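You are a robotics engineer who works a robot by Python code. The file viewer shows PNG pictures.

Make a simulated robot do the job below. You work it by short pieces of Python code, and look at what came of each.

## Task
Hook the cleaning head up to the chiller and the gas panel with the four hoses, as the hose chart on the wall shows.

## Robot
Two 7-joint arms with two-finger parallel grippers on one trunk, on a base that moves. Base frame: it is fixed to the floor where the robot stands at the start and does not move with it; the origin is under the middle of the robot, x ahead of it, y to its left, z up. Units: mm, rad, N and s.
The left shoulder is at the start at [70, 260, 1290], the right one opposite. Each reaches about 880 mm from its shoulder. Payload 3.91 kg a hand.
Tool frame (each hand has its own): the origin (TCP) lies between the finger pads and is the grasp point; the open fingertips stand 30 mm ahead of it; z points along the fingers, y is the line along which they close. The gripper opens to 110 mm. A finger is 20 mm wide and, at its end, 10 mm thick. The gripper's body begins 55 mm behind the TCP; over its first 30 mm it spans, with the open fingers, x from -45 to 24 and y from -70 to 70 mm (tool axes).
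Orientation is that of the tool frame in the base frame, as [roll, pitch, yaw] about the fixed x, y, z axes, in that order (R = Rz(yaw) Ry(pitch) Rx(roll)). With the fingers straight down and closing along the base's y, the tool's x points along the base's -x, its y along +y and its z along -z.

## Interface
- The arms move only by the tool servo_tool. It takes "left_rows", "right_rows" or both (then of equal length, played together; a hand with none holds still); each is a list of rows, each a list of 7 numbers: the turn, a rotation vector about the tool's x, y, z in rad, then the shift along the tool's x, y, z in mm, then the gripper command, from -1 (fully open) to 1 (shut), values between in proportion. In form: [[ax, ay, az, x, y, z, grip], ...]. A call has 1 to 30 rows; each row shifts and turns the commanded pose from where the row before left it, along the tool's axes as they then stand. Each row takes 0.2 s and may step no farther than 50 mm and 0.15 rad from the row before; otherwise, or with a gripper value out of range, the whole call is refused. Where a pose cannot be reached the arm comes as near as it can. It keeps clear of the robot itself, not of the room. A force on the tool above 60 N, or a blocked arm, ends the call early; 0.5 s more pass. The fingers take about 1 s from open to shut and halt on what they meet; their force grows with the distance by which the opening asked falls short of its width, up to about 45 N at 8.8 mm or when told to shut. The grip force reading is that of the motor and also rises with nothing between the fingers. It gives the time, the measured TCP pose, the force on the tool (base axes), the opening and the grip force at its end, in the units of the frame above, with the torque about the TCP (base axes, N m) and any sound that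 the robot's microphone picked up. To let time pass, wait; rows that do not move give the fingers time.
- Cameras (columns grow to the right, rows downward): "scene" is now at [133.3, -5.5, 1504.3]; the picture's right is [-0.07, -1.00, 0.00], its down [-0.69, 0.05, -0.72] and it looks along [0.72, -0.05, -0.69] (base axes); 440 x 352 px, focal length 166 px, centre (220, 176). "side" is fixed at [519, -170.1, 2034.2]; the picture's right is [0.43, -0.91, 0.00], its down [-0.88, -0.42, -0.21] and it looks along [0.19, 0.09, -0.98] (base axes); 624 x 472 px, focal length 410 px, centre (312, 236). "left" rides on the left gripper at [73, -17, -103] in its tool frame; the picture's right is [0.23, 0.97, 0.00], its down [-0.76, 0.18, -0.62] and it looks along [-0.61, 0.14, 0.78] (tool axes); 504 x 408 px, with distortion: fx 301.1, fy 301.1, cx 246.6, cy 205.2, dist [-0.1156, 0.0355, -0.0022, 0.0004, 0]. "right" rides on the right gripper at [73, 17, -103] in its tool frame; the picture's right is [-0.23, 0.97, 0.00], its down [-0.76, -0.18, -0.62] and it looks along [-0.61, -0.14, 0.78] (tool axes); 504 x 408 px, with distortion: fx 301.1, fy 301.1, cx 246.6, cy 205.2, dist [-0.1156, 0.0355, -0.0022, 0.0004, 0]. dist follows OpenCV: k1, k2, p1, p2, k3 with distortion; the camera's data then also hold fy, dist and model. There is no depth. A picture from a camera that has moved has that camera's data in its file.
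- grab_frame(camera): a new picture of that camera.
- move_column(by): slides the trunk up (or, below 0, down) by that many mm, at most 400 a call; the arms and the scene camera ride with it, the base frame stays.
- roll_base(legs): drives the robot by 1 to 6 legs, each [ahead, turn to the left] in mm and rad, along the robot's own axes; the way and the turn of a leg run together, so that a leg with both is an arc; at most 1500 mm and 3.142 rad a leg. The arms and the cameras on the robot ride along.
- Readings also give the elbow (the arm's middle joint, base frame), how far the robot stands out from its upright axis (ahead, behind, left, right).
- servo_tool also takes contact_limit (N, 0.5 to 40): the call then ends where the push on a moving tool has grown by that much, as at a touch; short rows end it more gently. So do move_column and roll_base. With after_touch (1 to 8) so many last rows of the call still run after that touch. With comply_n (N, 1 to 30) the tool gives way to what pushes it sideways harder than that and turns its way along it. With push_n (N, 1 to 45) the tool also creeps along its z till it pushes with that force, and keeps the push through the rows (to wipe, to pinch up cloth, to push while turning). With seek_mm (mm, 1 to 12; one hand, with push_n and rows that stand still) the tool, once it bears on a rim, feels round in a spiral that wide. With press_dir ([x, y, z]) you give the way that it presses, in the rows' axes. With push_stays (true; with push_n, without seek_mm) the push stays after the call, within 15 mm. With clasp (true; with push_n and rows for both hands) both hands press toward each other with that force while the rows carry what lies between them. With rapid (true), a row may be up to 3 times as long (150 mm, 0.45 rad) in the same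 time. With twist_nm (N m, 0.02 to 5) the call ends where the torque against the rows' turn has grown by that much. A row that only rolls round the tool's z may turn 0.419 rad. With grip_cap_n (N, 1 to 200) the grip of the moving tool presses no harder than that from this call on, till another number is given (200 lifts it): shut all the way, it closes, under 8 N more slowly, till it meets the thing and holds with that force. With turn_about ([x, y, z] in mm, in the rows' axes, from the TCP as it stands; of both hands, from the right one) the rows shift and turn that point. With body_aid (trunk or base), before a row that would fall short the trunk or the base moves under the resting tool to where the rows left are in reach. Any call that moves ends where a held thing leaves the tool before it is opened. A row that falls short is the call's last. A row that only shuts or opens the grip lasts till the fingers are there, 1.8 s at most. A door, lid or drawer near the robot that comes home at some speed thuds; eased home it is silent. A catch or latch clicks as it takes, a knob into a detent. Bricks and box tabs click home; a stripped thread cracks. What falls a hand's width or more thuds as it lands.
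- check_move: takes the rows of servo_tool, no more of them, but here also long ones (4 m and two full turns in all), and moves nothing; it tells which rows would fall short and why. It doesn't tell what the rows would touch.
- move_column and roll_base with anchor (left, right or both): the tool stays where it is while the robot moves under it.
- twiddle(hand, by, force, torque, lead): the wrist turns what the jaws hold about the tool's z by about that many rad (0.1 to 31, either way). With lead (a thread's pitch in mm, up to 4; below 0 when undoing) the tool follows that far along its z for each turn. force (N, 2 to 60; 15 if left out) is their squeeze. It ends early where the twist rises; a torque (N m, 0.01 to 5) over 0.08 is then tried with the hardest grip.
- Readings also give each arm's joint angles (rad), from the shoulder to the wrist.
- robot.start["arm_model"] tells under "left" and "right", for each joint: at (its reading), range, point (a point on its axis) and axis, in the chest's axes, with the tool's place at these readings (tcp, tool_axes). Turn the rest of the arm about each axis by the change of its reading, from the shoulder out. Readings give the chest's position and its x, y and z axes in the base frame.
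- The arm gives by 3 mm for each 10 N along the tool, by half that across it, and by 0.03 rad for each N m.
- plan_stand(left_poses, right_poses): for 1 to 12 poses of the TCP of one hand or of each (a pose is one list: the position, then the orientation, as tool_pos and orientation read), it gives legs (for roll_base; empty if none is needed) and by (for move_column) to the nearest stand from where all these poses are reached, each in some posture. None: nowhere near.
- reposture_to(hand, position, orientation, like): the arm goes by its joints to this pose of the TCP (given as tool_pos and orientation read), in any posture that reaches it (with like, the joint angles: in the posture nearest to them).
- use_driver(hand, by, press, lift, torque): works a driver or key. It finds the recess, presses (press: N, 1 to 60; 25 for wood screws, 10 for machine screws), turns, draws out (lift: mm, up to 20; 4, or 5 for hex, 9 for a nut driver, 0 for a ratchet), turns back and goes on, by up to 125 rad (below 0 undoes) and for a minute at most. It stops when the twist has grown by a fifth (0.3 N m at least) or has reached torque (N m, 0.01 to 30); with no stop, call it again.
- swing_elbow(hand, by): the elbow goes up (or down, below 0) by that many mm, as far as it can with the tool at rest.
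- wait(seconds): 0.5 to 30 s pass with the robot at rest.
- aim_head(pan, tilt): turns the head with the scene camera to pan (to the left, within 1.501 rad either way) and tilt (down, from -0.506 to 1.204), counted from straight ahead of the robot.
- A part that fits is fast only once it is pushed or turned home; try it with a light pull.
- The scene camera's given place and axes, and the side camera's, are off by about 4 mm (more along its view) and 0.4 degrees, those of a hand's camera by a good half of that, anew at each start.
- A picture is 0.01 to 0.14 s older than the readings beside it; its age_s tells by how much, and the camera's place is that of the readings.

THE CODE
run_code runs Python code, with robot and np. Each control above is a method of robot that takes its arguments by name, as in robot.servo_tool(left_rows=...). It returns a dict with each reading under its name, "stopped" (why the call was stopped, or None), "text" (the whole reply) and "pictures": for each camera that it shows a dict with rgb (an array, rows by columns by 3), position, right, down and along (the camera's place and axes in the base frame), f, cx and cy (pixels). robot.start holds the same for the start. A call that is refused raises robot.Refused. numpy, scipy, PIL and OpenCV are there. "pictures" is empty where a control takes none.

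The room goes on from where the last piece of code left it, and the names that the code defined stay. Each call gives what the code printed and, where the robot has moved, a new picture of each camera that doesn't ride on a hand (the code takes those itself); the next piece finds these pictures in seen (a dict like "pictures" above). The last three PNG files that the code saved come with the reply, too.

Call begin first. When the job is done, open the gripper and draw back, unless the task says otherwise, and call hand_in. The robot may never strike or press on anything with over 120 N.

Request:
begin()

```text
The code runs in /workdir/runs/start0.
t: 0.0
left_tool_pos: [522.5, 246.5, 1203.0]
left_orientation: [3.141, 0.0, 3.141]
left_force: [0.0, 0.4, -0.1]
left_torque: [0.01, -0.02, 0.01]
left_width: 109.9
left_grip_force: 0.1
left_joint angles: [2.155, 0.534, -1.913, 1.749, -1.459, 0.483, 2.726]
left_elbow: [359.6, 429.5, 1469.4]
right_tool_pos: [349.7, -164.9, 1269.7]
right_orientation: [3.141, 0.0, 3.141]
right_force: [-0.1, 0.0, -0.1]
right_torque: [-0.01, 0.0, -0.02]
right_width: 110.0
right_grip_force: 0.1
right_joint angles: [2.363, 0.503, -1.59, 2.309, -1.325, 0.75, -2.815]
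right_elbow: [312.3, -413.5, 1536.8]
trunk travel left (down, up): [-800.0, 140.0]
robot x, y, heading: [2.2, 0.4, -0.0]
stands out: [573.0, 284.0, 503.0, 477.0]
chest position: [-0.4, 0.4, 1289.8]
chest axes: [[1.0, 0.0, -0.0002], [0.0, 1.0, 0.0], [0.0002, 0.0, 1.0]]
head pan, tilt: [-0.066, 0.764]
at 0 s; pictures: scene, side
```

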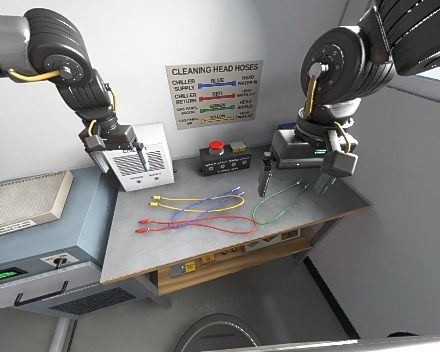

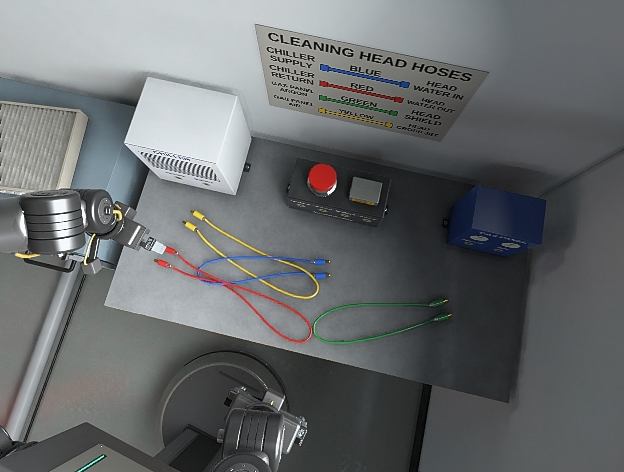

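```python
import cv2, numpy as np
from PIL import Image
print(robot.start.keys())
print(robot.start['arm_model'])
def save(p,name,scale=2,crop=None):
    im=p['rgb'] if isinstance(p,dict) else p
    if crop: im=im[crop[1]:crop[3],crop[0]:crop[2]]
    im=cv2.resize(im,None,fx=scale,fy=scale,interpolation=cv2.INTER_CUBIC)
    Image.fromarray(im).save(name)
for c in ['left','right','side']:
    r=robot.grab_frame(camera=c)
    p=r['pictures'][c]
    print({k:v for k,v in p.items() if k!='rgb'})
    save(p,c+'.png',2)
```

```text
dict_keys(['stopped', 'text', 't', 'left_tool_pos', 'left_orientation', 'left_force', 'left_torque', 'left_width', 'left_grip_force', 'left_joint angles', 'left_elbow', 'right_tool_pos', 'right_orientation', 'right_force', 'right_torque', 'right_width', 'right_grip_force', 'right_joint angles', 'right_elbow', 'trunk travel left (down, up)', 'robot x, y, heading', 'stands out', 'chest position', 'chest axes', 'head pan, tilt', 'pictures', 'arm_model'])
{'left': {'at': [2.15618, 0.53442, -1.91218, 1.74899, -1.45997, 0.48433, 2.72568], 'range': [[-1.15192, 2.96706], [-0.40143, 2.56563], [-2.56563, 2.56563], [0.03491, 2.51327], [-1.46608, 1.46608], [-2.00713, 2.00713], [-3.00197, 3.00197]], 'point': [[69.8, 187.8, 0.1], [69.8, 260.1, 0.1], [151.2, 317.9, 54.1], [359.3, 427.7, 179.6], [488.5, 232.6, 171.4], [521.5, 247.2, 102.8], [521.6, 247.2, 47.8]], 'axis': [[0.0, -1.0, 0.0], [-0.5527, 0.0, 0.8334], [-0.7172, -0.5094, -0.4756], [0.3787, 0.2881, -0.8795], [-0.8095, -0.3575, -0.4657], [-0.404, 0.9148, -0.0001], [-0.0001, 0.0001, 1.0]], 'slides': [False, False, False, False, False, False, False], 'tcp': [521.6, 247.2, -87.2], 'tool_axes': [[-1.0, 0.0001, -0.0001], [0.0001, 1.0, -0.0001], [0.0001, -0.0001, -1.0]]}, 'right': {'at': [2.36387, 0.50248, -1.59052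, 2.30837, -1.32523, 0.75084, -2.81539], 'range': [[-1.15192, 2.96706], [-0.40143, 2.56563], [-2.56563, 2.56563], [0.03491, 2.51327], [-1.46608, 1.46608], [-2.00713, 2.00713], [-3.00197, 3.00197]], 'point': [[69.8, -187.8, 0.1], [69.8, -260.2, 0.1], [139.6, -314.9, 71.0], [313.3, -415.3, 246.6], [299.3, -182.4, 226.9], [349.5, -165.4, 170.4], [349.6, -165.3, 115.4]], 'axis': [[0.0, -1.0, 0.0], [0.7127, 0.0, -0.7015], [0.6147, -0.4817, 0.6246], [-0.7059, 0.0173, 0.7081], [0.6916, 0.2327, 0.6838], [-0.3199, 0.9474, 0.0013], [0.0015, 0.0018, -1.0]], 'slides': [False, False, False, False, False, False, False], 'tcp': [349.8, -165.0, -19.6], 'tool_axes': [[-1.0, 0.0005, -0.0015], [0.0005, 1.0, 0.0018], [0.0015, 0.0018, -1.0]]}}
{'position': array([ 450.1,  229.7, 1304.8]), 'right': array([-2.281e-01,  9.737e-01, -1.000e-04]), 'down': array([0.7603, 0.1782, 0.6246]), 'along': array([ 0.6082,  0.1424, -0.7809]), 'f': 301.1, 'cx': 246.6, 'cy': 205.2, 'fy': 301.1, 'dist': array([-0.1156,  0.0355, -0.0022,  0.0004,  0.    ]), 'model': 'radial', 'age_s': 0.021}
{'position': array([ 277.5, -146.8, 1371.7]), 'right': array([0.2276, 0.9737, 0.0016]), 'down': array([ 0.7605, -0.1788,  0.6243]), 'along': array([ 0.6082, -0.1409, -0.7812]), 'f': 301.1, 'cx': 246.6, 'cy': 205.2, 'fy': 301.1, 'dist': array([-0.1156,  0.0355, -0.0022,  0.0004,  0.    ]), 'model': 'radial', 'age_s': 0.047}
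{'position': array([ 519. , -170.1, 2034.2]), 'right': array([ 0.4255, -0.905 ,  0.    ]), 'down': array([-0.8846, -0.4159, -0.211 ]), 'along': array([ 0.191 ,  0.0898, -0.9775]), 'f': 410.0, 'cx': 312.0, 'cy': 236.0, 'age_s': 0.051}
at 0 s; pictures: left.png, right.png, side.png
```

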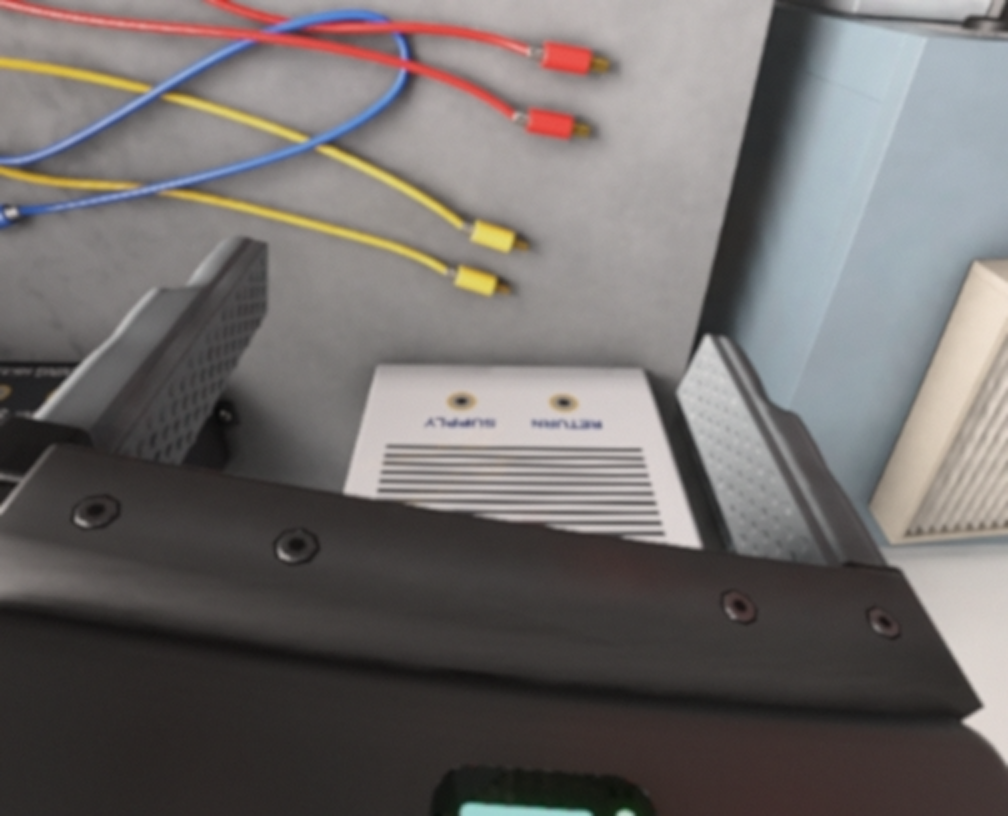

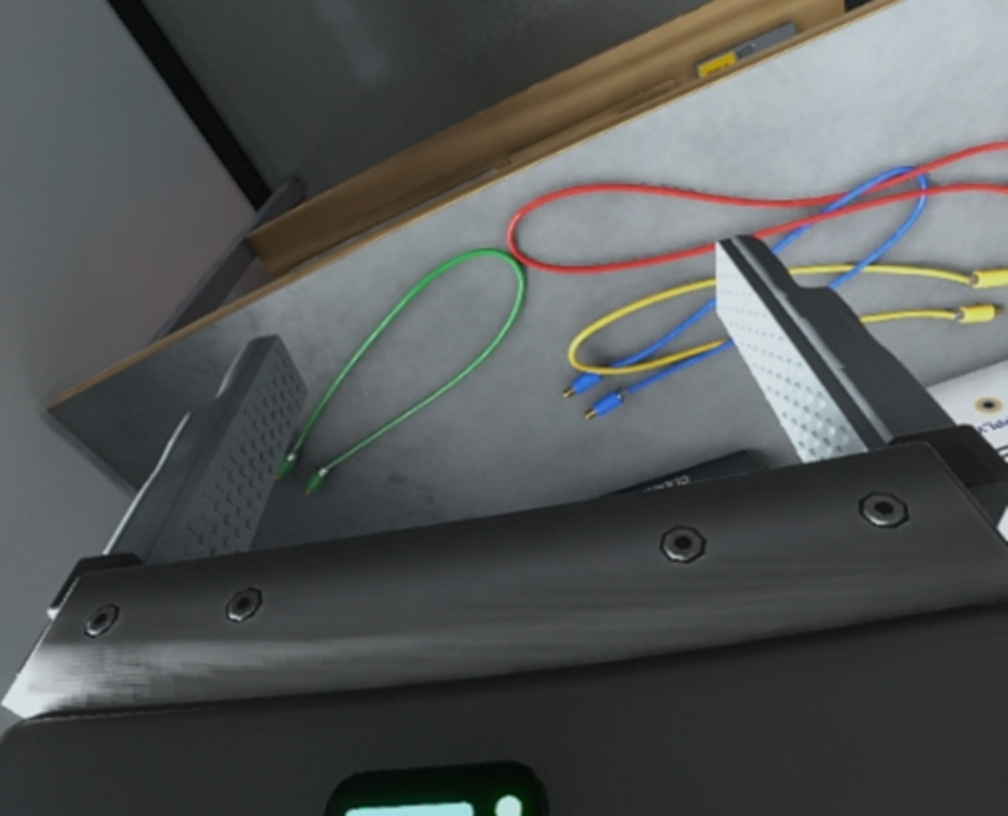

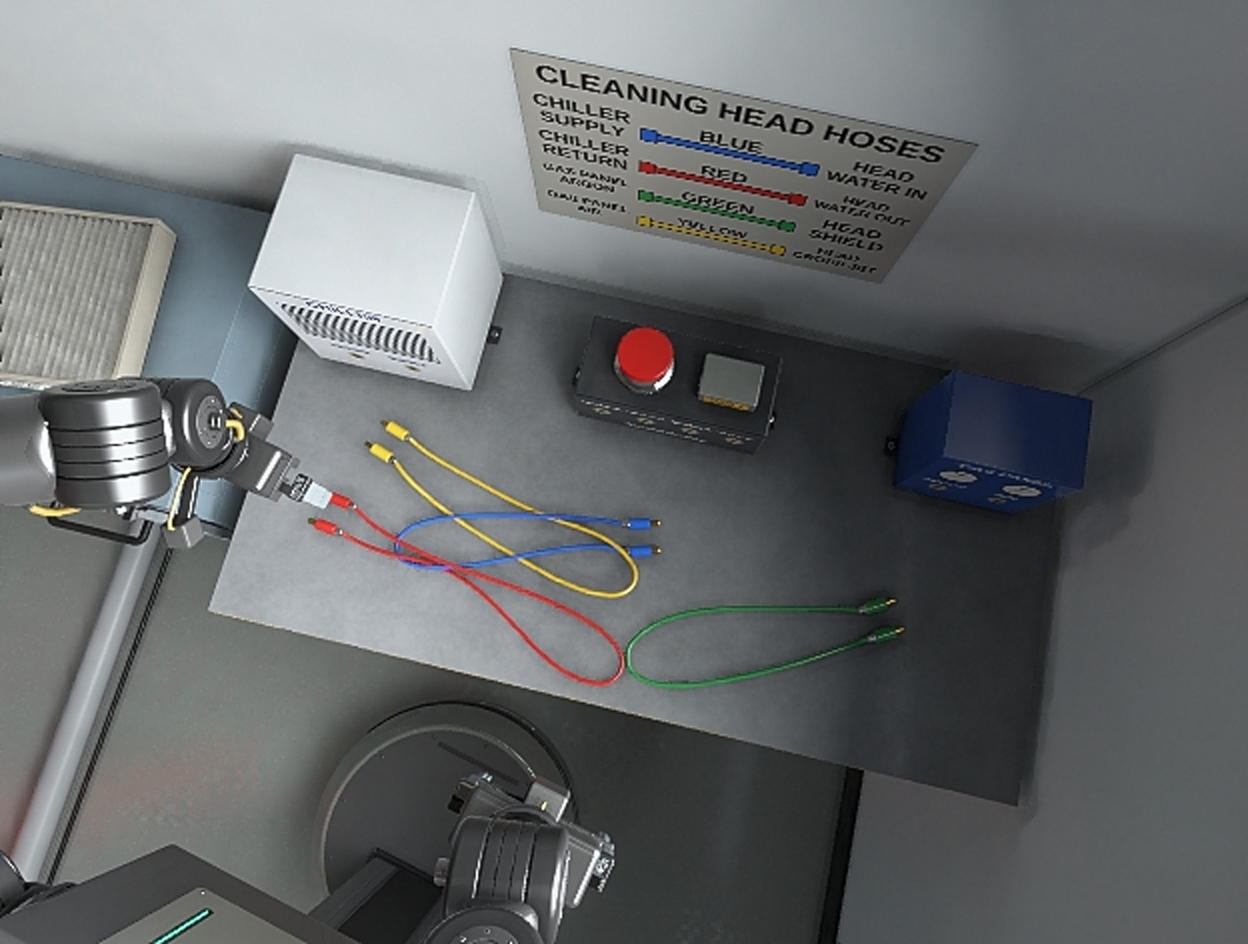

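```python
from scipy.spatial.transform import Rotation as Rot
np.set_printoptions(precision=3,suppress=True,linewidth=150)
def grab(c): return robot.grab_frame(camera=c)['pictures'][c]
def KK(p): return np.array([[p['f'],0,p['cx']],[0,p.get('fy',p['f']),p['cy']],[0,0,1.]])
def camR(p): return np.array([p['right'],p['down'],p['along']],float)
def ray(p,u,v):
    if 'dist' in p and p['dist'] is not None:
        xy=cv2.undistortPointsIter(np.array([[[u,v]]],float),KK(p),np.array(p['dist'],float),None,None,(3,50,1e-9))[0,0]
    else: xy=np.array([(u-p['cx'])/p['f'],(v-p['cy'])/p['f']])
    d=camR(p).T@np.array([xy[0],xy[1],1]); return np.array(p['position'],float),d/np.linalg.norm(d)
def proj(p,X):
    X=np.atleast_2d(np.array(X,float)); c=(X-p['position'])@camR(p).T
    d=np.array(p['dist'],float) if 'dist' in p else np.zeros(5)
    return cv2.projectPoints(c,np.zeros(3),np.zeros(3),KK(p),d)[0][:,0]
def onplane(p,u,v,z,n=(0,0,1)):
    o,d=ray(p,u,v); n=np.array(n,float); return o+d*(z-o@n)/(d@n)
def tri(obs):
    A=np.zeros((3,3));b=np.zeros(3);rs=[]
    for p,u,v in obs:
        o,d=ray(p,u,v);M=np.eye(3)-np.outer(d,d);A+=M;b+=M@o;rs.append((o,M))
    X=np.linalg.solve(A,b); return X,np.array([np.linalg.norm(M@(X-o)) for o,M in rs])
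L0,R0,S0,C0=[grab(c) for c in ['left','right','side','scene']]
# yellow plugs, blue plug, sockets
print(tri([(L0,478/2,281/2),(S0,397/2,431/2),(R0,978/2,314/2)]))
print(tri([(L0,494/2,236/2),(S0,380/2,453/2)]))
print(tri([(L0,566/2,58/2),(S0,326/2,528/2)]))
print(tri([(R0,606/2,403/2),(S0,639/2,524/2)]))
print(tri([(R0,315/2,482/2),(S0,877/2,606/2)]))
print('supply',tri([(L0,461/2,401/2),(S0,413/2,367/2),(R0,988/2,405/2)]))
print('return',tri([(L0,563/2,402/2),(S0,358/2,355/2)]))
save(C0,'scene.png',3)
save(S0,'side.png',5,(270,140,560,270))
```

```text
(array([661.491, 266.318, 869.727]), array([2.365, 1.74 , 1.069]))
(array([620.758, 269.604, 876.825]), array([1.127, 1.127]))
(array([492.456, 286.829, 875.122]), array([1.755, 1.755]))
(array([ 686.843, -116.733,  868.709]), array([1.762, 1.762]))
(array([ 722.299, -465.722,  874.644]), array([0.77, 0.77]))
supply (array([748.801, 273.211, 913.534]), array([1.964, 0.15 , 1.842]))
return (array([730.761, 353.33 , 916.089]), array([0.877, 0.877]))
at 0 s; pictures: scene.png, side.png
```

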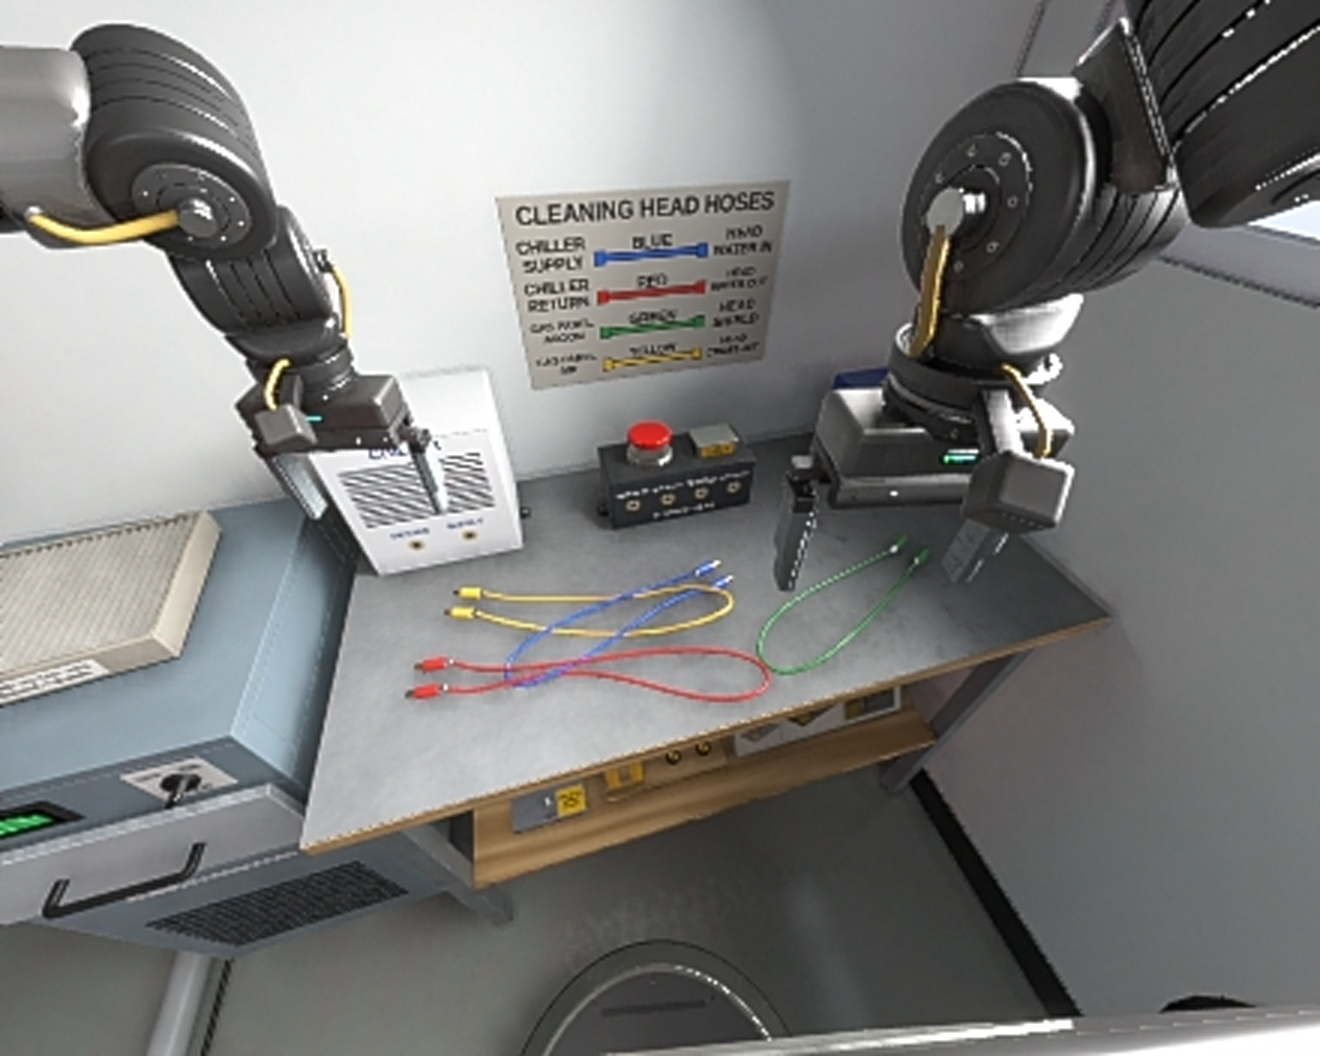

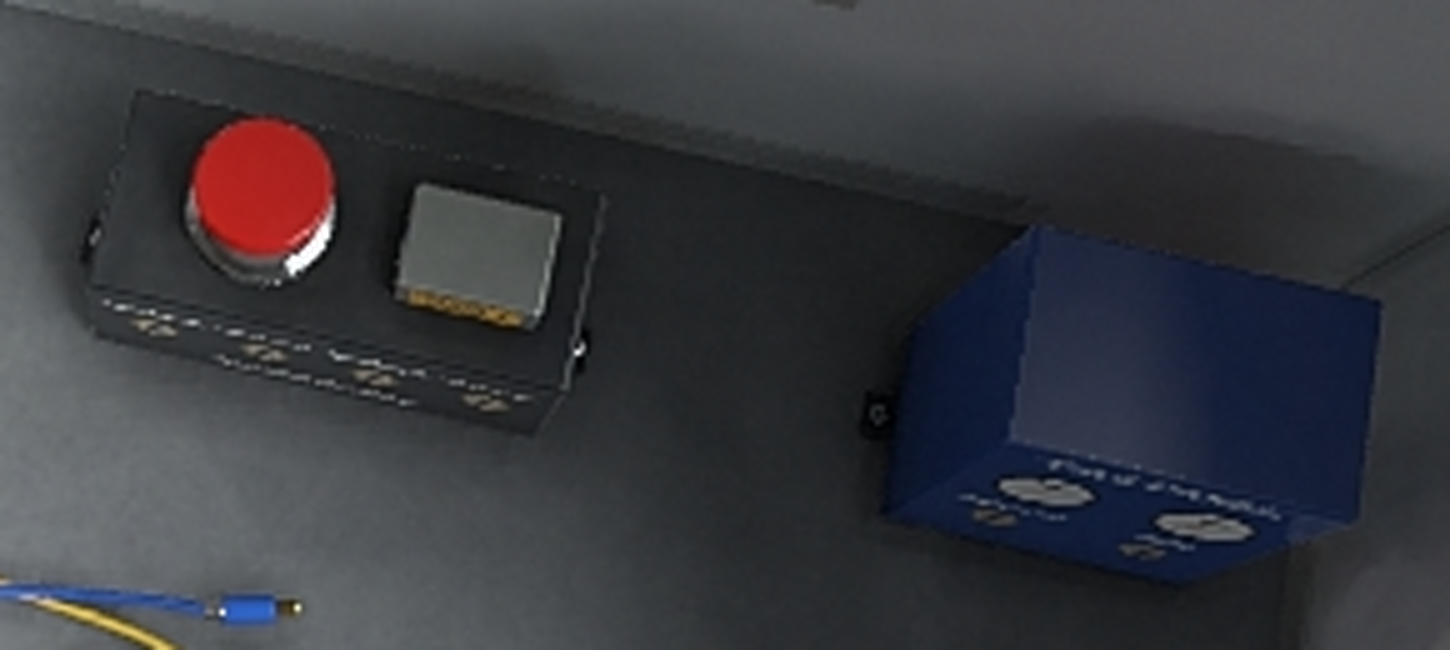

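```python
zt=863
for n,(u,v) in dict(FL=(209,610),FR=(1018,805),BR=(1075,395),Bmid=(505,272),chFL=(322,357),chFR=(471,390),chBR=(503,272),hdFL=(573,413),hdFR=(754,453),gsFL=(894,486),gsFR=(1010,514)).items():
    print(n,onplane(S0,u/2,v/2,zt))
for n,(u,v),(u2,v2) in [('h1',(154,325),(633,505)),('h2',(265,352),(668,498)),('h3',(375,377),(701,493)),('h4',(487,402),(734,487))]:
    print(n,tri([(S0,270+u/5,140+v/5),(C0,u2/3,v2/3)]))
print(tri([(S0,209/2,610/2),(C0,301/3,848/3)]))
print(tri([(S0,1018/2,805/2),(C0,1111/3,617/3),(R0,48/2,410/2)]))
print('btn',tri([(S0,645/2,351/2),(C0,649/3,432/3)]))
print('chtop',tri([(S0,471/2,192/2),(C0,484/3,369/3)]))
```

```text
FL [318.735 382.342 863.   ]
FR [ 558.893 -736.25   863.   ]
BR [1140.369 -621.24   863.   ]
Bmid [955.345 237.874 863.   ]
chFL [714.653 424.74  863.   ]
chFR [764.002 197.584 863.   ]
chBR [954.033 240.666 863.   ]
hdFL [796.714  44.116 863.   ]
hdFR [ 854.911 -223.131  863.   ]
gsFL [ 896.229 -427.103  863.   ]
gsFR [ 929.015 -593.775  863.   ]
h1 (array([804.191,  -1.337, 920.393]), array([0.319, 0.319]))
h2 (array([815.71 , -64.978, 923.433]), array([0.264, 0.264]))
h3 (array([ 829.621, -126.803,  920.226]), array([0.328, 0.328]))
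h4 (array([ 842.958, -189.911,  920.289]), array([0.705, 0.705]))
(array([316.164, 389.659, 851.046]), array([1.573, 1.573]))
(array([ 556.605, -740.049,  861.449]), array([3.633, 6.042, 2.424]))
btn (array([ 872.454,  -34.648, 1027.532]), array([0.702, 0.702]))
chtop (array([ 936.409,  235.592, 1120.726]), array([1.351, 1.351]))
at 0 s; pictures: none, as the robot has not moved
```

```python
TY=np.radians(12.1)
U=np.array([np.cos(TY),np.sin(TY),0]);V=np.array([-np.sin(TY),np.cos(TY),0]);Z=np.array([0,0,1.])
def T(u,v,z): return u*U+v*V+z*Z
def toT(p): p=np.array(p); return np.array([p@U,p@V,p@Z]).T
st=dict(robot.start)
def upd(r):
    st.update({k:v for k,v in r.items() if k not in('pictures',)}); return r
def pose(h): return np.array(st[h+'_tool_pos'],float),Rot.from_euler('xyz',st[h+'_orientation']).as_matrix()
def ori(yaw,tilt):
    # yaw (deg) against the table normal, tilt (deg) from straight down; camera on the top/front
    a=TY+np.radians(yaw);t=np.radians(tilt)
    f=np.array([np.cos(a),np.sin(a),0]);l=np.array([-np.sin(a),np.cos(a),0])
    z=np.sin(t)*f-np.cos(t)*Z;y=-l;x=np.cross(y,z);return np.array([x,y,z]).T
def eul(R): return [float(x) for x in Rot.from_matrix(R).as_euler('xyz')]
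G={'left':-1.,'right':-1.}
def mkrows(p0,R0,p1,R1,g,step=35,astep=0.11,n=None):
    rv=Rot.from_matrix(R0.T@R1).as_rotvec()
    if n is None: n=int(max(1,np.ceil(np.linalg.norm(p1-p0)/step),np.ceil(np.linalg.norm(rv)/astep)))
    rows=[]
    for i in range(n):
        Ri=R0@Rot.from_rotvec(rv*i/n).as_matrix()
        rows.append([float(x) for x in list(rv/n)+list(Ri.T@(p1-p0)/n)+[g]])
    return rows
def brief(h,r=None):
    p,R=pose(h); z=R[:,2]; y=R[:,1]
    print(h,'uvz',toT(p).round(1),'yaw %.1f tilt %.1f'%(np.degrees(np.arctan2(y@U,-y@V)),np.degrees(np.arccos(-z[2]))),'F',toT(st[h+'_force']).round(1),'w',st[h+'_width'],'gf',st[h+'_grip_force'],'elb',toT(st[h+'_elbow']).round(0),'q',np.array(st[h+'_joint angles']).round(2), ('STOP '+str(r['stopped'])) if r and r['stopped'] else '')
    if r:
        for l in r['text'].split('\n'):
            k=l.split(':')[0]
            if not(k.startswith('left_') or k.startswith('right_') or k in('t','trunk travel left (down, up)','robot x, y, heading','stands out','chest position','chest axes','head pan, tilt')): print('   >',l)
def chk(h,p1,R1):
    p0,R0=pose(h); r=robot.check_move(**{h+'_rows':mkrows(p0,R0,np.array(p1,float),R1,G[h],n=12)}); return r['text']
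print(chk('right',T(600,-270,1080),ori(0,80)))
for h,P in [('right',(640,-270,1050)),('left',(640,150,1050)),('right',(640,-690,1050))]:
    print(robot.plan_stand(**{h+'_poses':[list(map(float,T(*P)))+eul(ori(0,80))]})['text'])
```

```text
every row is in reach
legs: []
by: 0.0
legs: []
by: 0.0
legs: [[0.0, -0.785], [106.1, 0.0], [0.0, 0.785]]
by: 0.0
at 0 s; pictures: scene, side
```

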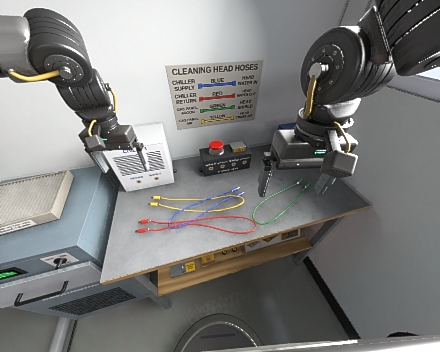

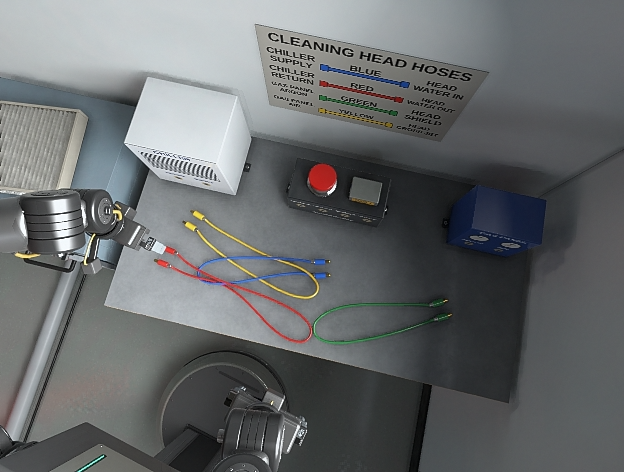

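```python
def goto(h,p1,R1=None,g=None,step=35,astep=0.11,quiet=False,check=True,settle=1,**kw):
    p0,R0=pose(h); p1=np.array(p1,float)
    if R1 is None: R1=R0
    if g is not None: G[h]=g
    rows=mkrows(p0,R0,p1,R1,G[h],step,astep)
    if check:
        t=robot.check_move(**{h+'_rows':mkrows(p0,R0,p1,R1,G[h],n=min(len(rows),30))})['text']
        if 'every row is in reach' not in t: raise RuntimeError(t)
    rows+= [[0,0,0,0,0,0,G[h]]]*settle
    for i in range(0,len(rows),30):
        r=upd(robot.servo_tool(**{h+'_rows':rows[i:i+30]},**kw))
        if r['stopped']: break
    if not quiet or r['stopped']: brief(h,r)
    return r
rows=[[0,0,np.pi/10,0,0,0,-1]]*10
print(robot.check_move(left_rows=rows,right_rows=rows)['text'])
r=upd(robot.servo_tool(left_rows=rows,right_rows=rows)); brief('left',r);brief('right')
r=goto('right',T(600,-270,1080),ori(0,75))
R1=grab('right');save(R1,'r.png',2)
```

```text
every row is in reach
left uvz [ 562.   132.1 1203.5] yaw -12.4 tilt 0.3 F [ 0.   0.1 -0.4] w 109.9 gf 0.1 elb [ 412.  324. 1520.] q [ 2.34  0.45 -2.25  1.8  -1.14  0.59 -0.34] 
   > left joints allow a turn about the tool's z of: [2.618, -3.316]
   > right joints allow a turn about the tool's z of: [2.618, -3.316]
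right uvz [ 307.8 -234.7 1269.7] yaw -12.4 tilt 0.3 F [-0.7 -0.  -0.1] w 110.0 gf 0.0 elb [ 202. -465. 1556.] q [ 2.45  0.5  -1.72  2.31 -1.21  0.75  0.33] 
right uvz [ 600.3 -268.8 1079.2] yaw 0.4 tilt 74.9 F [-0.8  1.   0.1] w 110.0 gf 0.0 elb [ 326. -487. 1318.] q [ 1.71  0.46 -2.43  1.96  0.48 -1.16 -1.35] 
   > right joints allow a turn about the tool's z of: [6.109, -1.92]
at 6 s; pictures: scene, side, r.png
```

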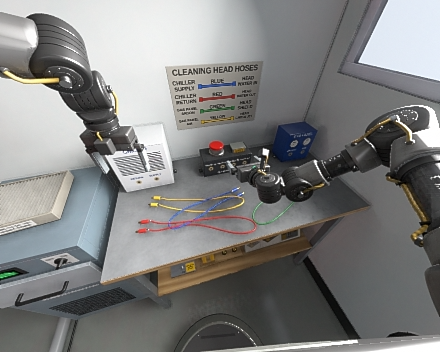

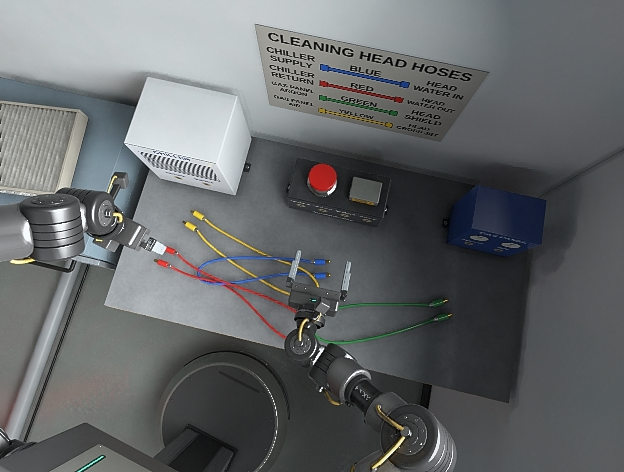

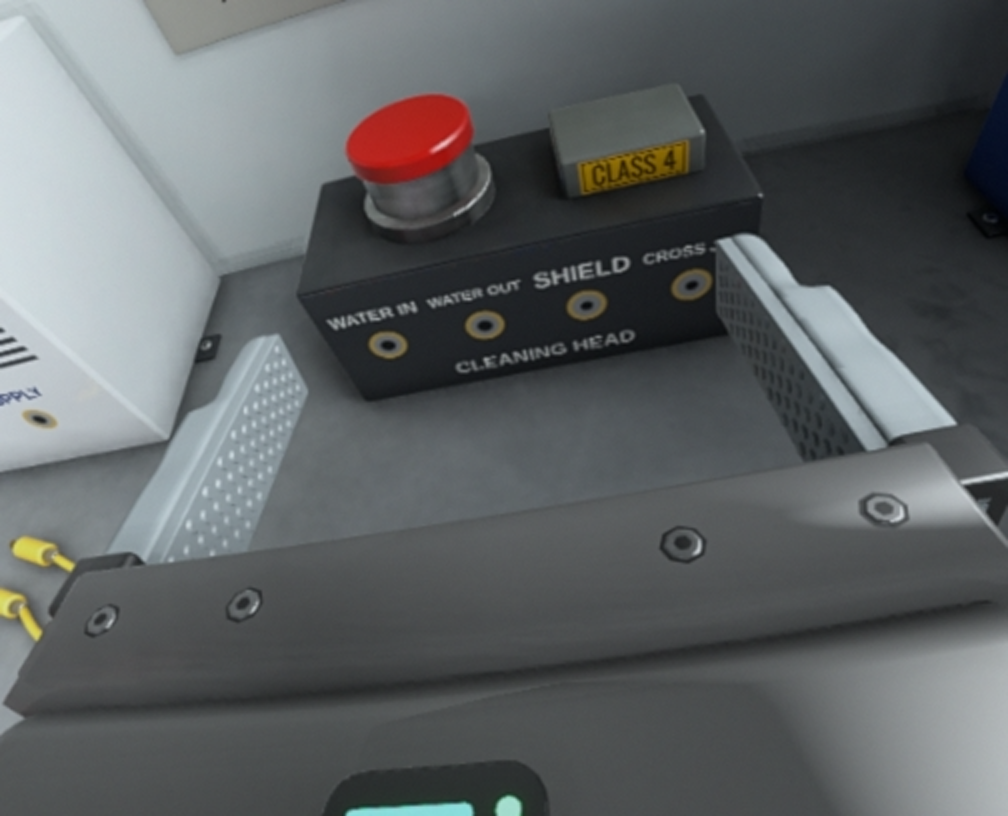

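```python
goto('right',T(690,-200,1000),ori(0,80),settle=2);R2=grab('right');save(R2,'r2.png',2)
goto('right',T(690,-340,1000),ori(0,80),settle=2);R3=grab('right');save(R3,'r3.png',2)
goto('right',T(660,-580,1040),ori(-25,80),settle=2);R4=grab('right');save(R4,'r4.png',2)
```

```text
right uvz [ 688.6 -200.6 1001.7] yaw -0.2 tilt 80.0 F [-0.8  0.9 -0.6] w 110.0 gf 0.1 elb [ 352. -410. 1190.] q [ 1.35  0.25 -2.17  1.43  0.56 -1.   -1.54] 
   > right joints allow a turn about the tool's z of: [4.887, -2.094]
right uvz [ 691.5 -338.5  997. ] yaw -0.2 tilt 80.0 F [-0.6  0.2  0.3] w 110.0 gf 0.1 elb [ 309. -496. 1198.] q [ 1.35  0.5  -2.17  1.41  0.56 -0.74 -1.53] 
   > right joints allow a turn about the tool's z of: [6.283, -1.745]
right uvz [ 661.9 -581.3 1040.9] yaw -24.5 tilt 80.0 F [-0.1  0.  -0.3] w 110.0 gf 0.1 elb [ 236. -571. 1226.] q [ 1.4   0.79 -2.06  1.35  0.36 -0.79 -1.37] 
   > right joints allow a turn about the tool's z of: [6.283, -2.094]
at 12 s; pictures: scene, side, r2.png, r3.png, r4.png
```

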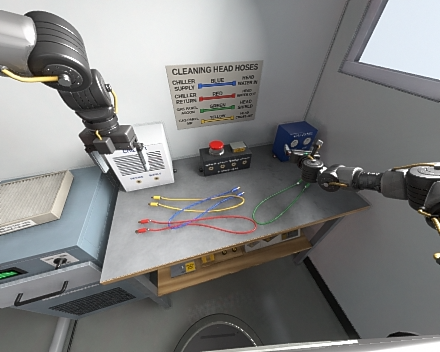

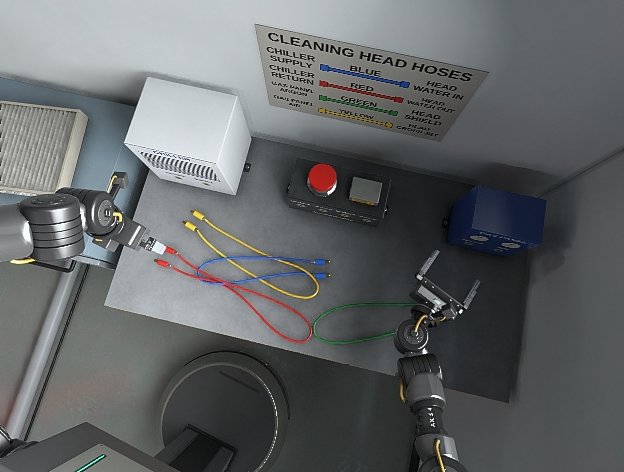

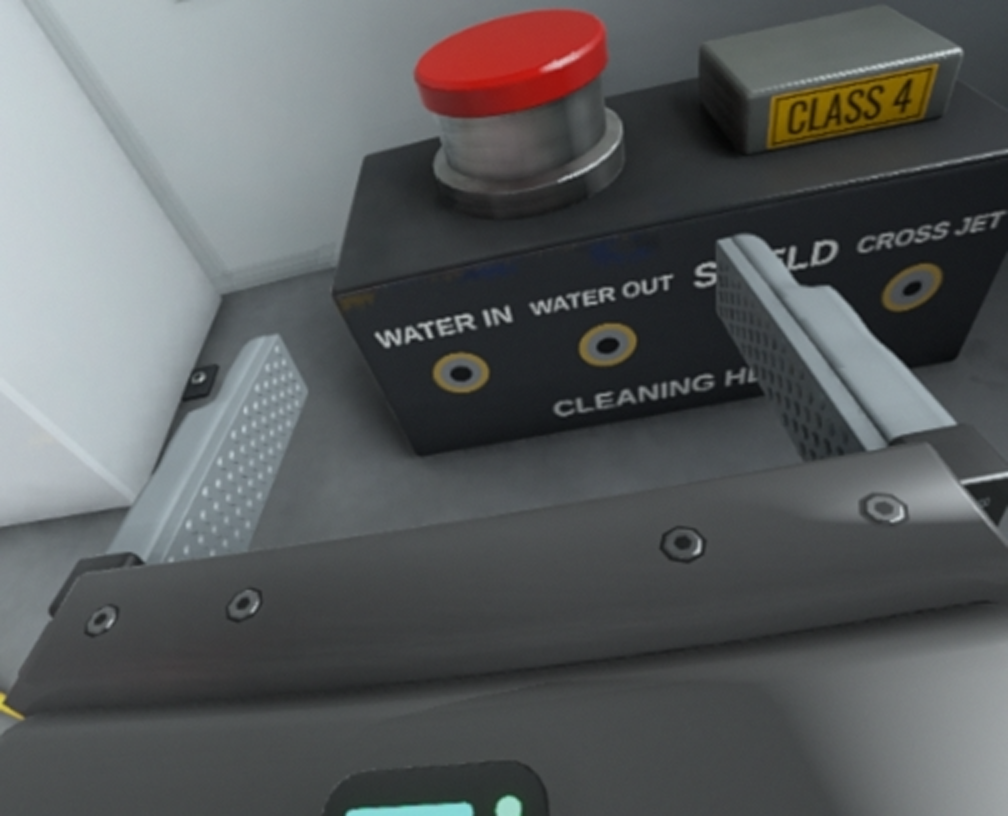

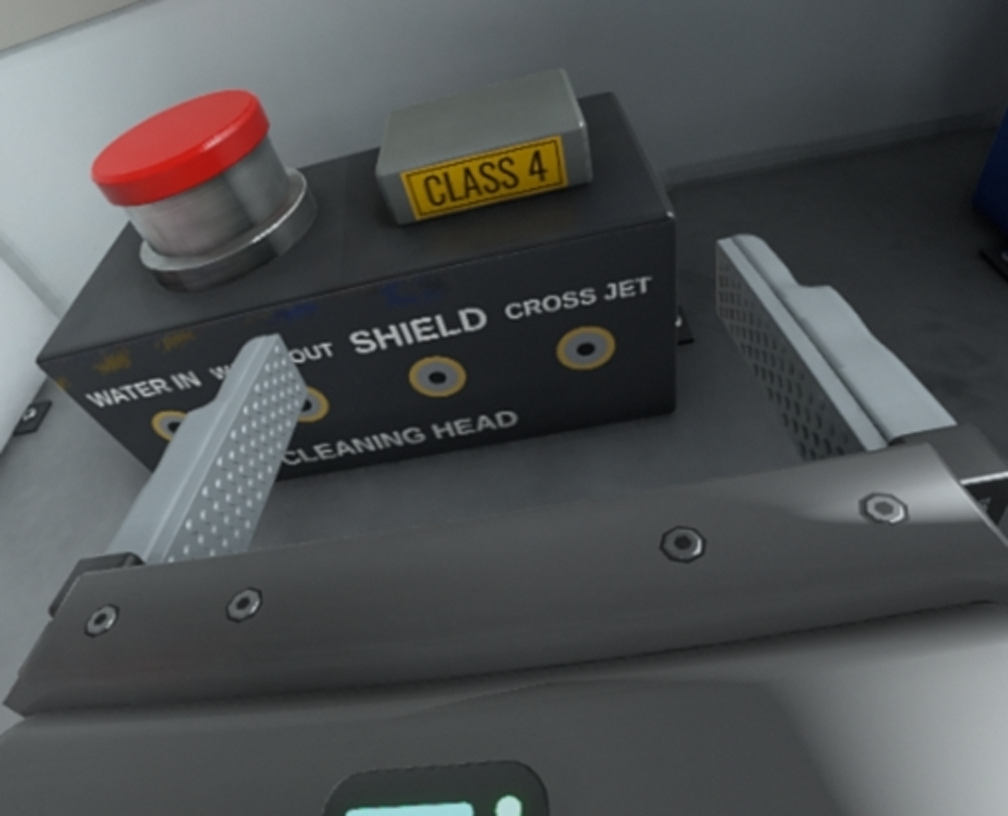

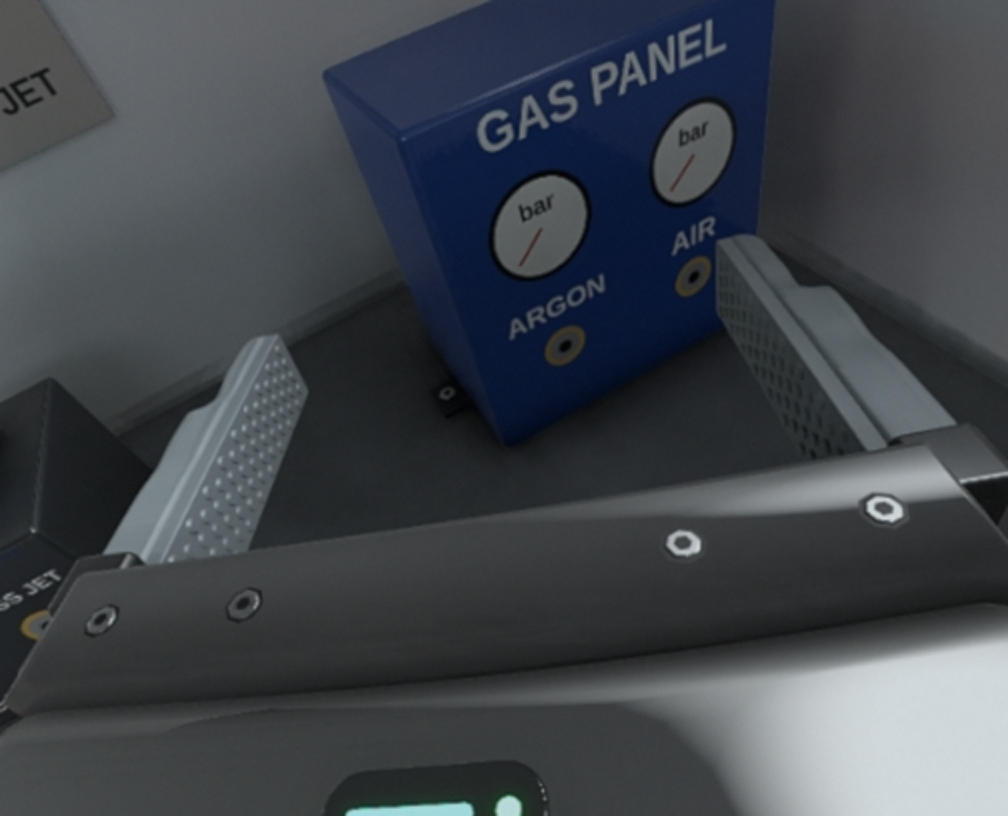

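```python
def px(x): return (x+0.5)/2-0.5
def tri2(obs): 
    X,e=tri([(p,px(u),px(v)) for p,u,v in obs]); return toT(X).round(1),e.round(1)
print('in',tri2([(R1,388,345),(R2,461,372),(R3,174,428)]))
print('out',tri2([(R1,485,325),(R2,607,345),(R3,306,404)]))
print('sh',tri2([(R1,586,305),(R3,437,377)]))
print('cj',tri2([(R1,691,285),(R2,912,288),(R3,585,349)]))
for n,u,v in [('argon',565,345),('air',693,276)]:
    print(n,toT(onplane(R4,px(u),px(v),787,U)))
print('hd bottom L',tri2([(R1,366,399),(R2,417,455)]))
print('hd bottom R',tri2([(R2,958,356),(R3,675,410)]))
print('hd top L',tri2([(R1,299,296),(R2,333,293),(R3,38,359)]))
for n,(u,v) in dict(y1=(397,431),y2=(380,453),r1=(343,503),r2=(326,528),b1=(639,524),b2=(640,551),g1=(877,606),g2=(884,635)).items():
    print(n,toT(onplane(S0,px(u),px(v),873)))
goto('right',T(600,-570,980),ori(-25,35),settle=2);R5=grab('right');save(R5,'r5.png',2)
```

```text
in (array([ 784.5, -171.9,  915. ]), array([0.4, 0.3, 0.2]))
out (array([ 791. , -234.9,  908.2]), array([0.5, 0.5, 0.4]))
sh (array([ 787.4, -298.8,  912. ]), array([0.1, 0.1]))
cj (array([ 786. , -362.5,  913.3]), array([0.2, 0.2, 0. ]))
argon [ 787.    -655.106  914.131]
air [ 787.    -738.328  914.438]
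hd bottom L (array([ 790.1, -133.6,  859.3]), array([0.5, 0.5]))
hd bottom R (array([ 787.5, -400.1,  862.6]), array([0.4, 0.4]))
hd top L (array([ 791.4, -133.2,  963.7]), array([0.7, 0.3, 0.8]))
y1 [701.179 120.289 873.   ]
y2 [663.739 135.013 873.   ]
r1 [580.779 165.558 873.   ]
r2 [540.592 178.447 873.   ]
b1 [ 647.367 -255.6    873.   ]
b2 [ 609.977 -265.597  873.   ]
g1 [ 609.831 -605.848  873.   ]
g2 [ 572.661 -621.812  873.   ]
right uvz [ 599.  -570.6  980. ] yaw -25.4 tilt 34.9 F [-0.  -0.2  1.1] w 110.0 gf 0.1 elb [ 243. -571. 1265.] q [ 1.5   0.79 -1.78  1.3  -0.83 -0.38 -0.9 ] 
   > right joints allow a turn about the tool's z of: [6.283, -2.443]
at 14 s; pictures: scene, side, r5.png
```

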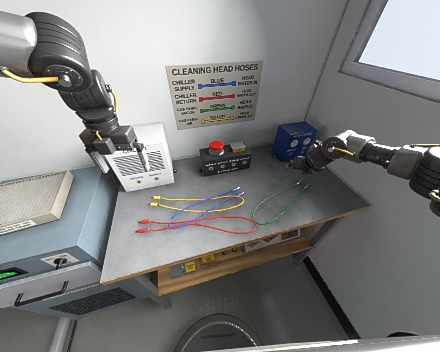

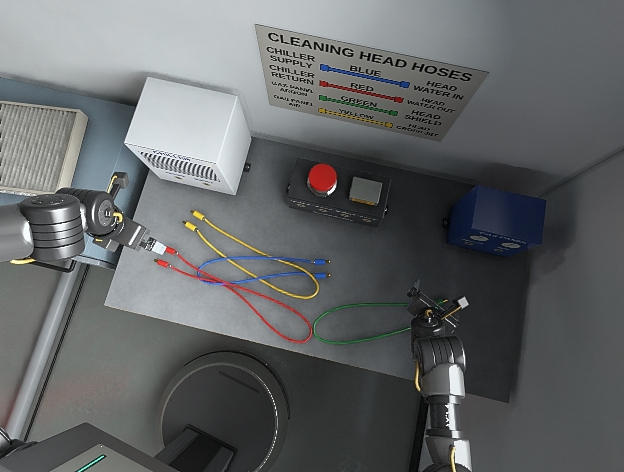

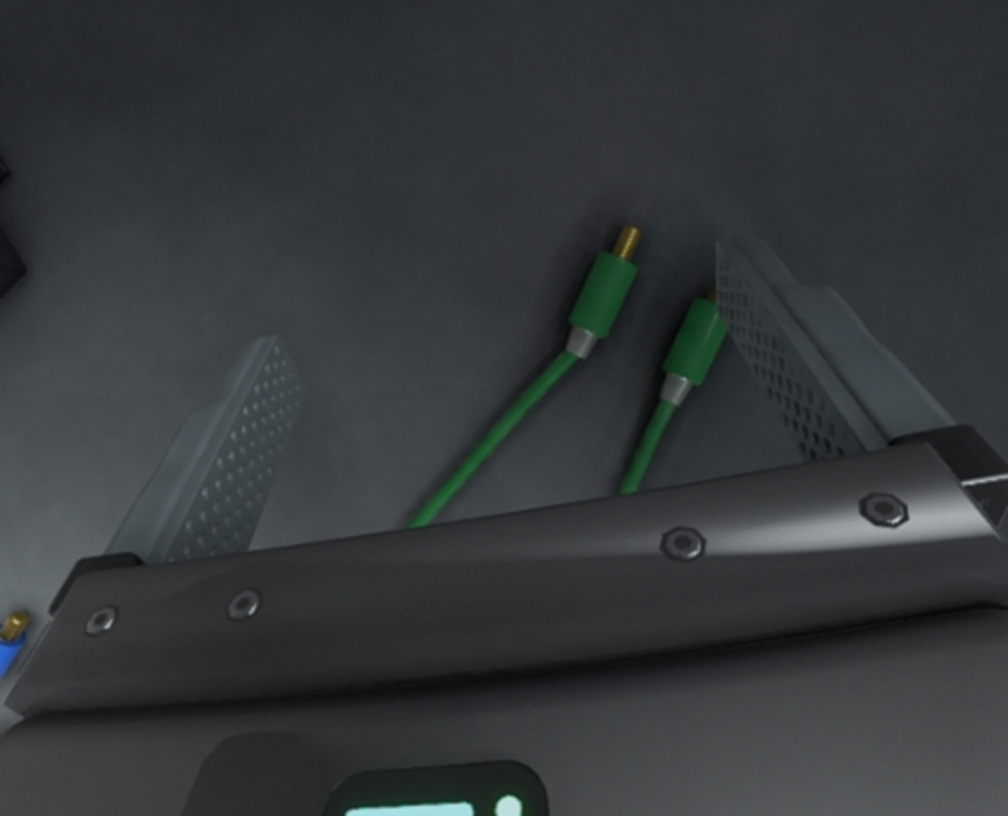

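```python
def rect(p,O,ex,ey,w,h,s):
    # picture of the plane through O (its middle); ex to the right, ey down; s px/mm
    W,H=int(w*s),int(h*s)
    xx,yy=np.meshgrid((np.arange(W)-W/2)/s,(np.arange(H)-H/2)/s)
    X=O+xx[...,None]*ex+yy[...,None]*ey
    c=(X-p['position'])@camR(p).T
    x=c[...,0]/c[...,2];y=c[...,1]/c[...,2]
    if 'dist' in p:
        k1,k2,p1,p2,k3=p['dist'];r2=x*x+y*y;f=1+k1*r2+k2*r2*r2+k3*r2**3
        x,y=x*f+2*p1*x*y+p2*(r2+2*x*x),y*f+p1*(r2+2*y*y)+2*p2*x*y
    return cv2.remap(p['rgb'],(x*p['f']+p['cx']).astype('f4'),(y*p.get('fy',p['f'])+p['cy']).astype('f4'),cv2.INTER_CUBIC)
def bright(im,gam=0.65): return (255*(im/255.)**gam).astype('u1')
def top(p,u,v,z,w=120,h=120,s=7,grid=10,gam=0.7):
    im=bright(rect(p,T(u,v,z),-V,-U,w,h,s),gam);H,W=im.shape[:2];o=im.copy()
    for g in np.arange(np.ceil((v-w/2)/grid)*grid,v+w/2,grid):
        x=int(round(W/2-(g-v)*s));cv2.line(o,(x,0),(x,H),(0,255,255),1);cv2.putText(im,str(int(g)),(x+2,12),0,0.4,(255,255,0),1);cv2.putText(o,str(int(g)),(x+2,12),0,0.4,(255,255,0),1)
    for g in np.arange(np.ceil((u-h/2)/grid)*grid,u+h/2,grid):
        y=int(round(H/2-(g-u)*s));cv2.line(o,(0,y),(W,y),(0,255,255),1);cv2.putText(im,str(int(g)),(2,y-2),0,0.4,(255,255,0),1);cv2.putText(o,str(int(g)),(2,y-2),0,0.4,(255,255,0),1)
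    return cv2.addWeighted(im,.75,o,.25,0)
def sv(im,n): Image.fromarray(im).save(n)
sv(top(R5,595,-605,871),'a.png')
S1=grab('side')
sv(top(S0,660,-230,866,1300,700,1.1,50),'b.png')
```

```text
at 14 s; pictures: a.png, b.png
```

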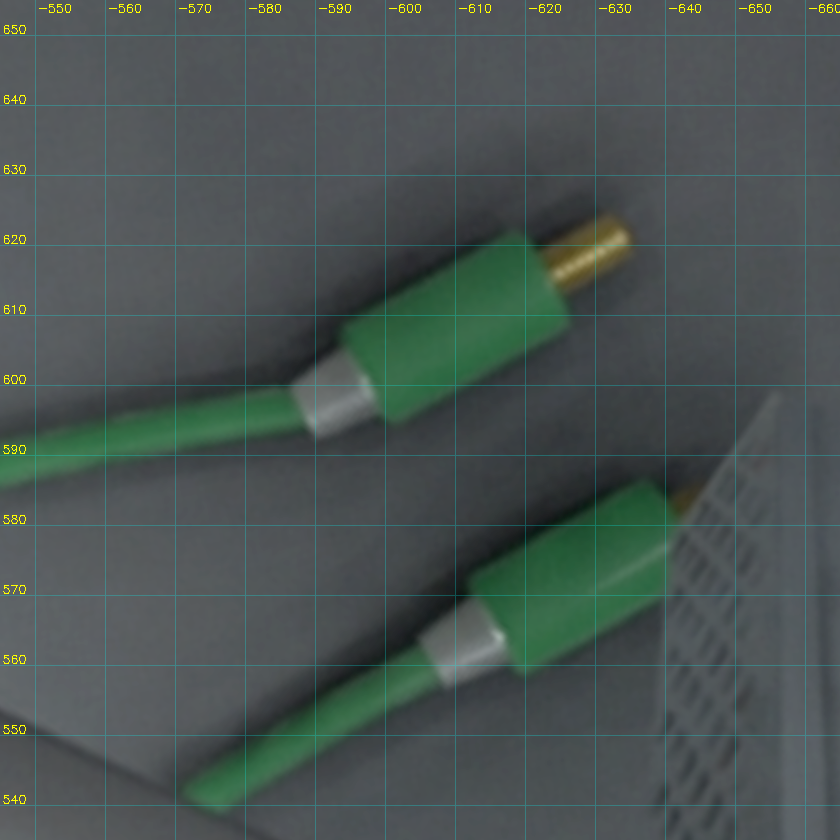

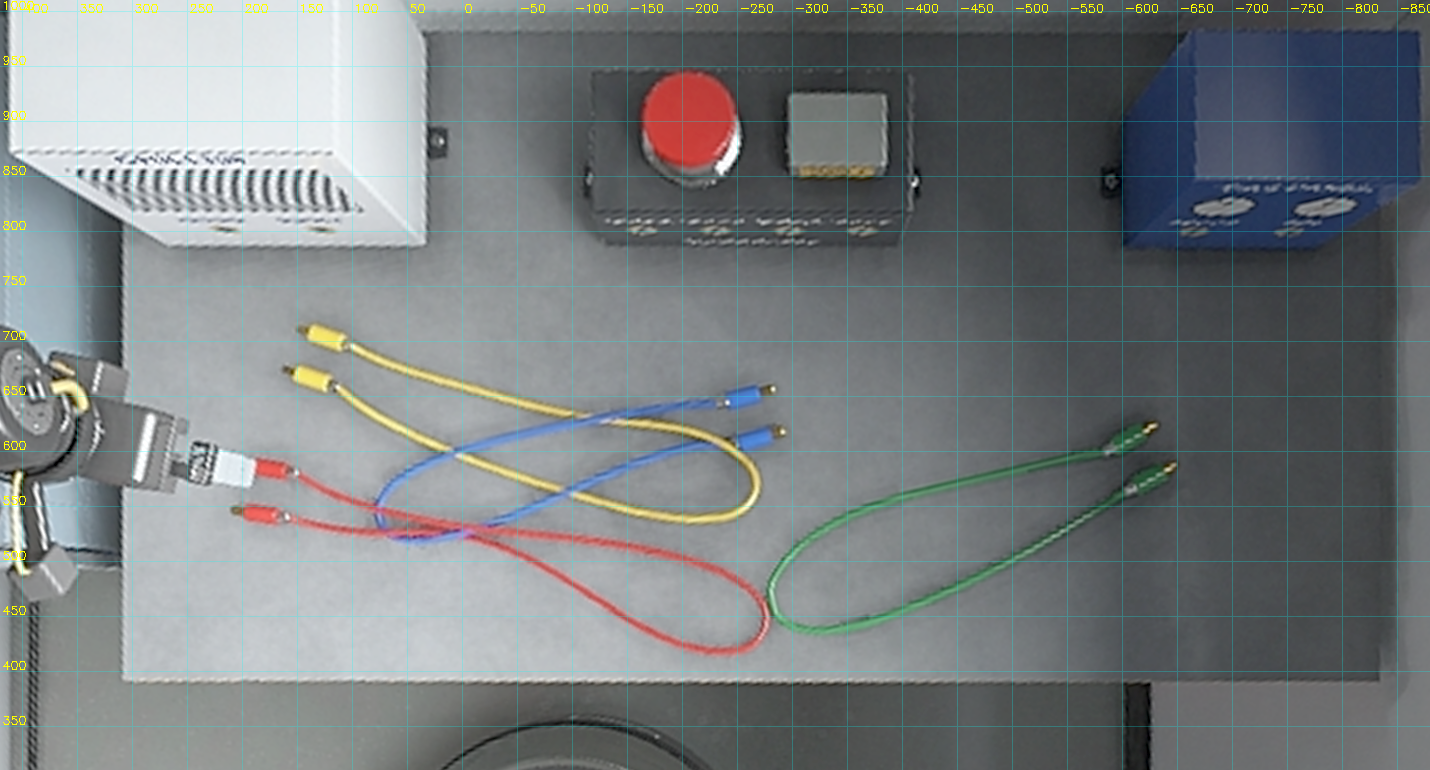

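```python
goto('right',T(590,-190,990),ori(0,45),settle=2);R6=grab('right');save(R6,'a.png',2)
goto('right',T(560,-20,990),ori(15,45),settle=2);R7=grab('right');save(R7,'b.png',2)
```

```text
right uvz [ 590.2 -189.   989.2] yaw 0.1 tilt 45.0 F [-0.3 -0.4  0.8] w 110.0 gf 0.0 elb [ 361. -426. 1246.] q [ 1.47  0.29 -1.76  1.74 -1.01 -0.86 -0.52] 
   > right joints allow a turn about the tool's z of: [6.283, -2.967]
right uvz [558.5 -22.7 990.6] yaw 15.2 tilt 45.0 F [-0.3  0.2 -0.6] w 110.0 gf 0.0 elb [ 389. -311. 1235.] q [ 1.44 -0.01 -1.75  1.67 -1.01 -0.86 -0.57] 
   > right joints allow a turn about the tool's z of: [6.109, -2.967]
at 18 s; pictures: scene, side, a.png, b.png
```

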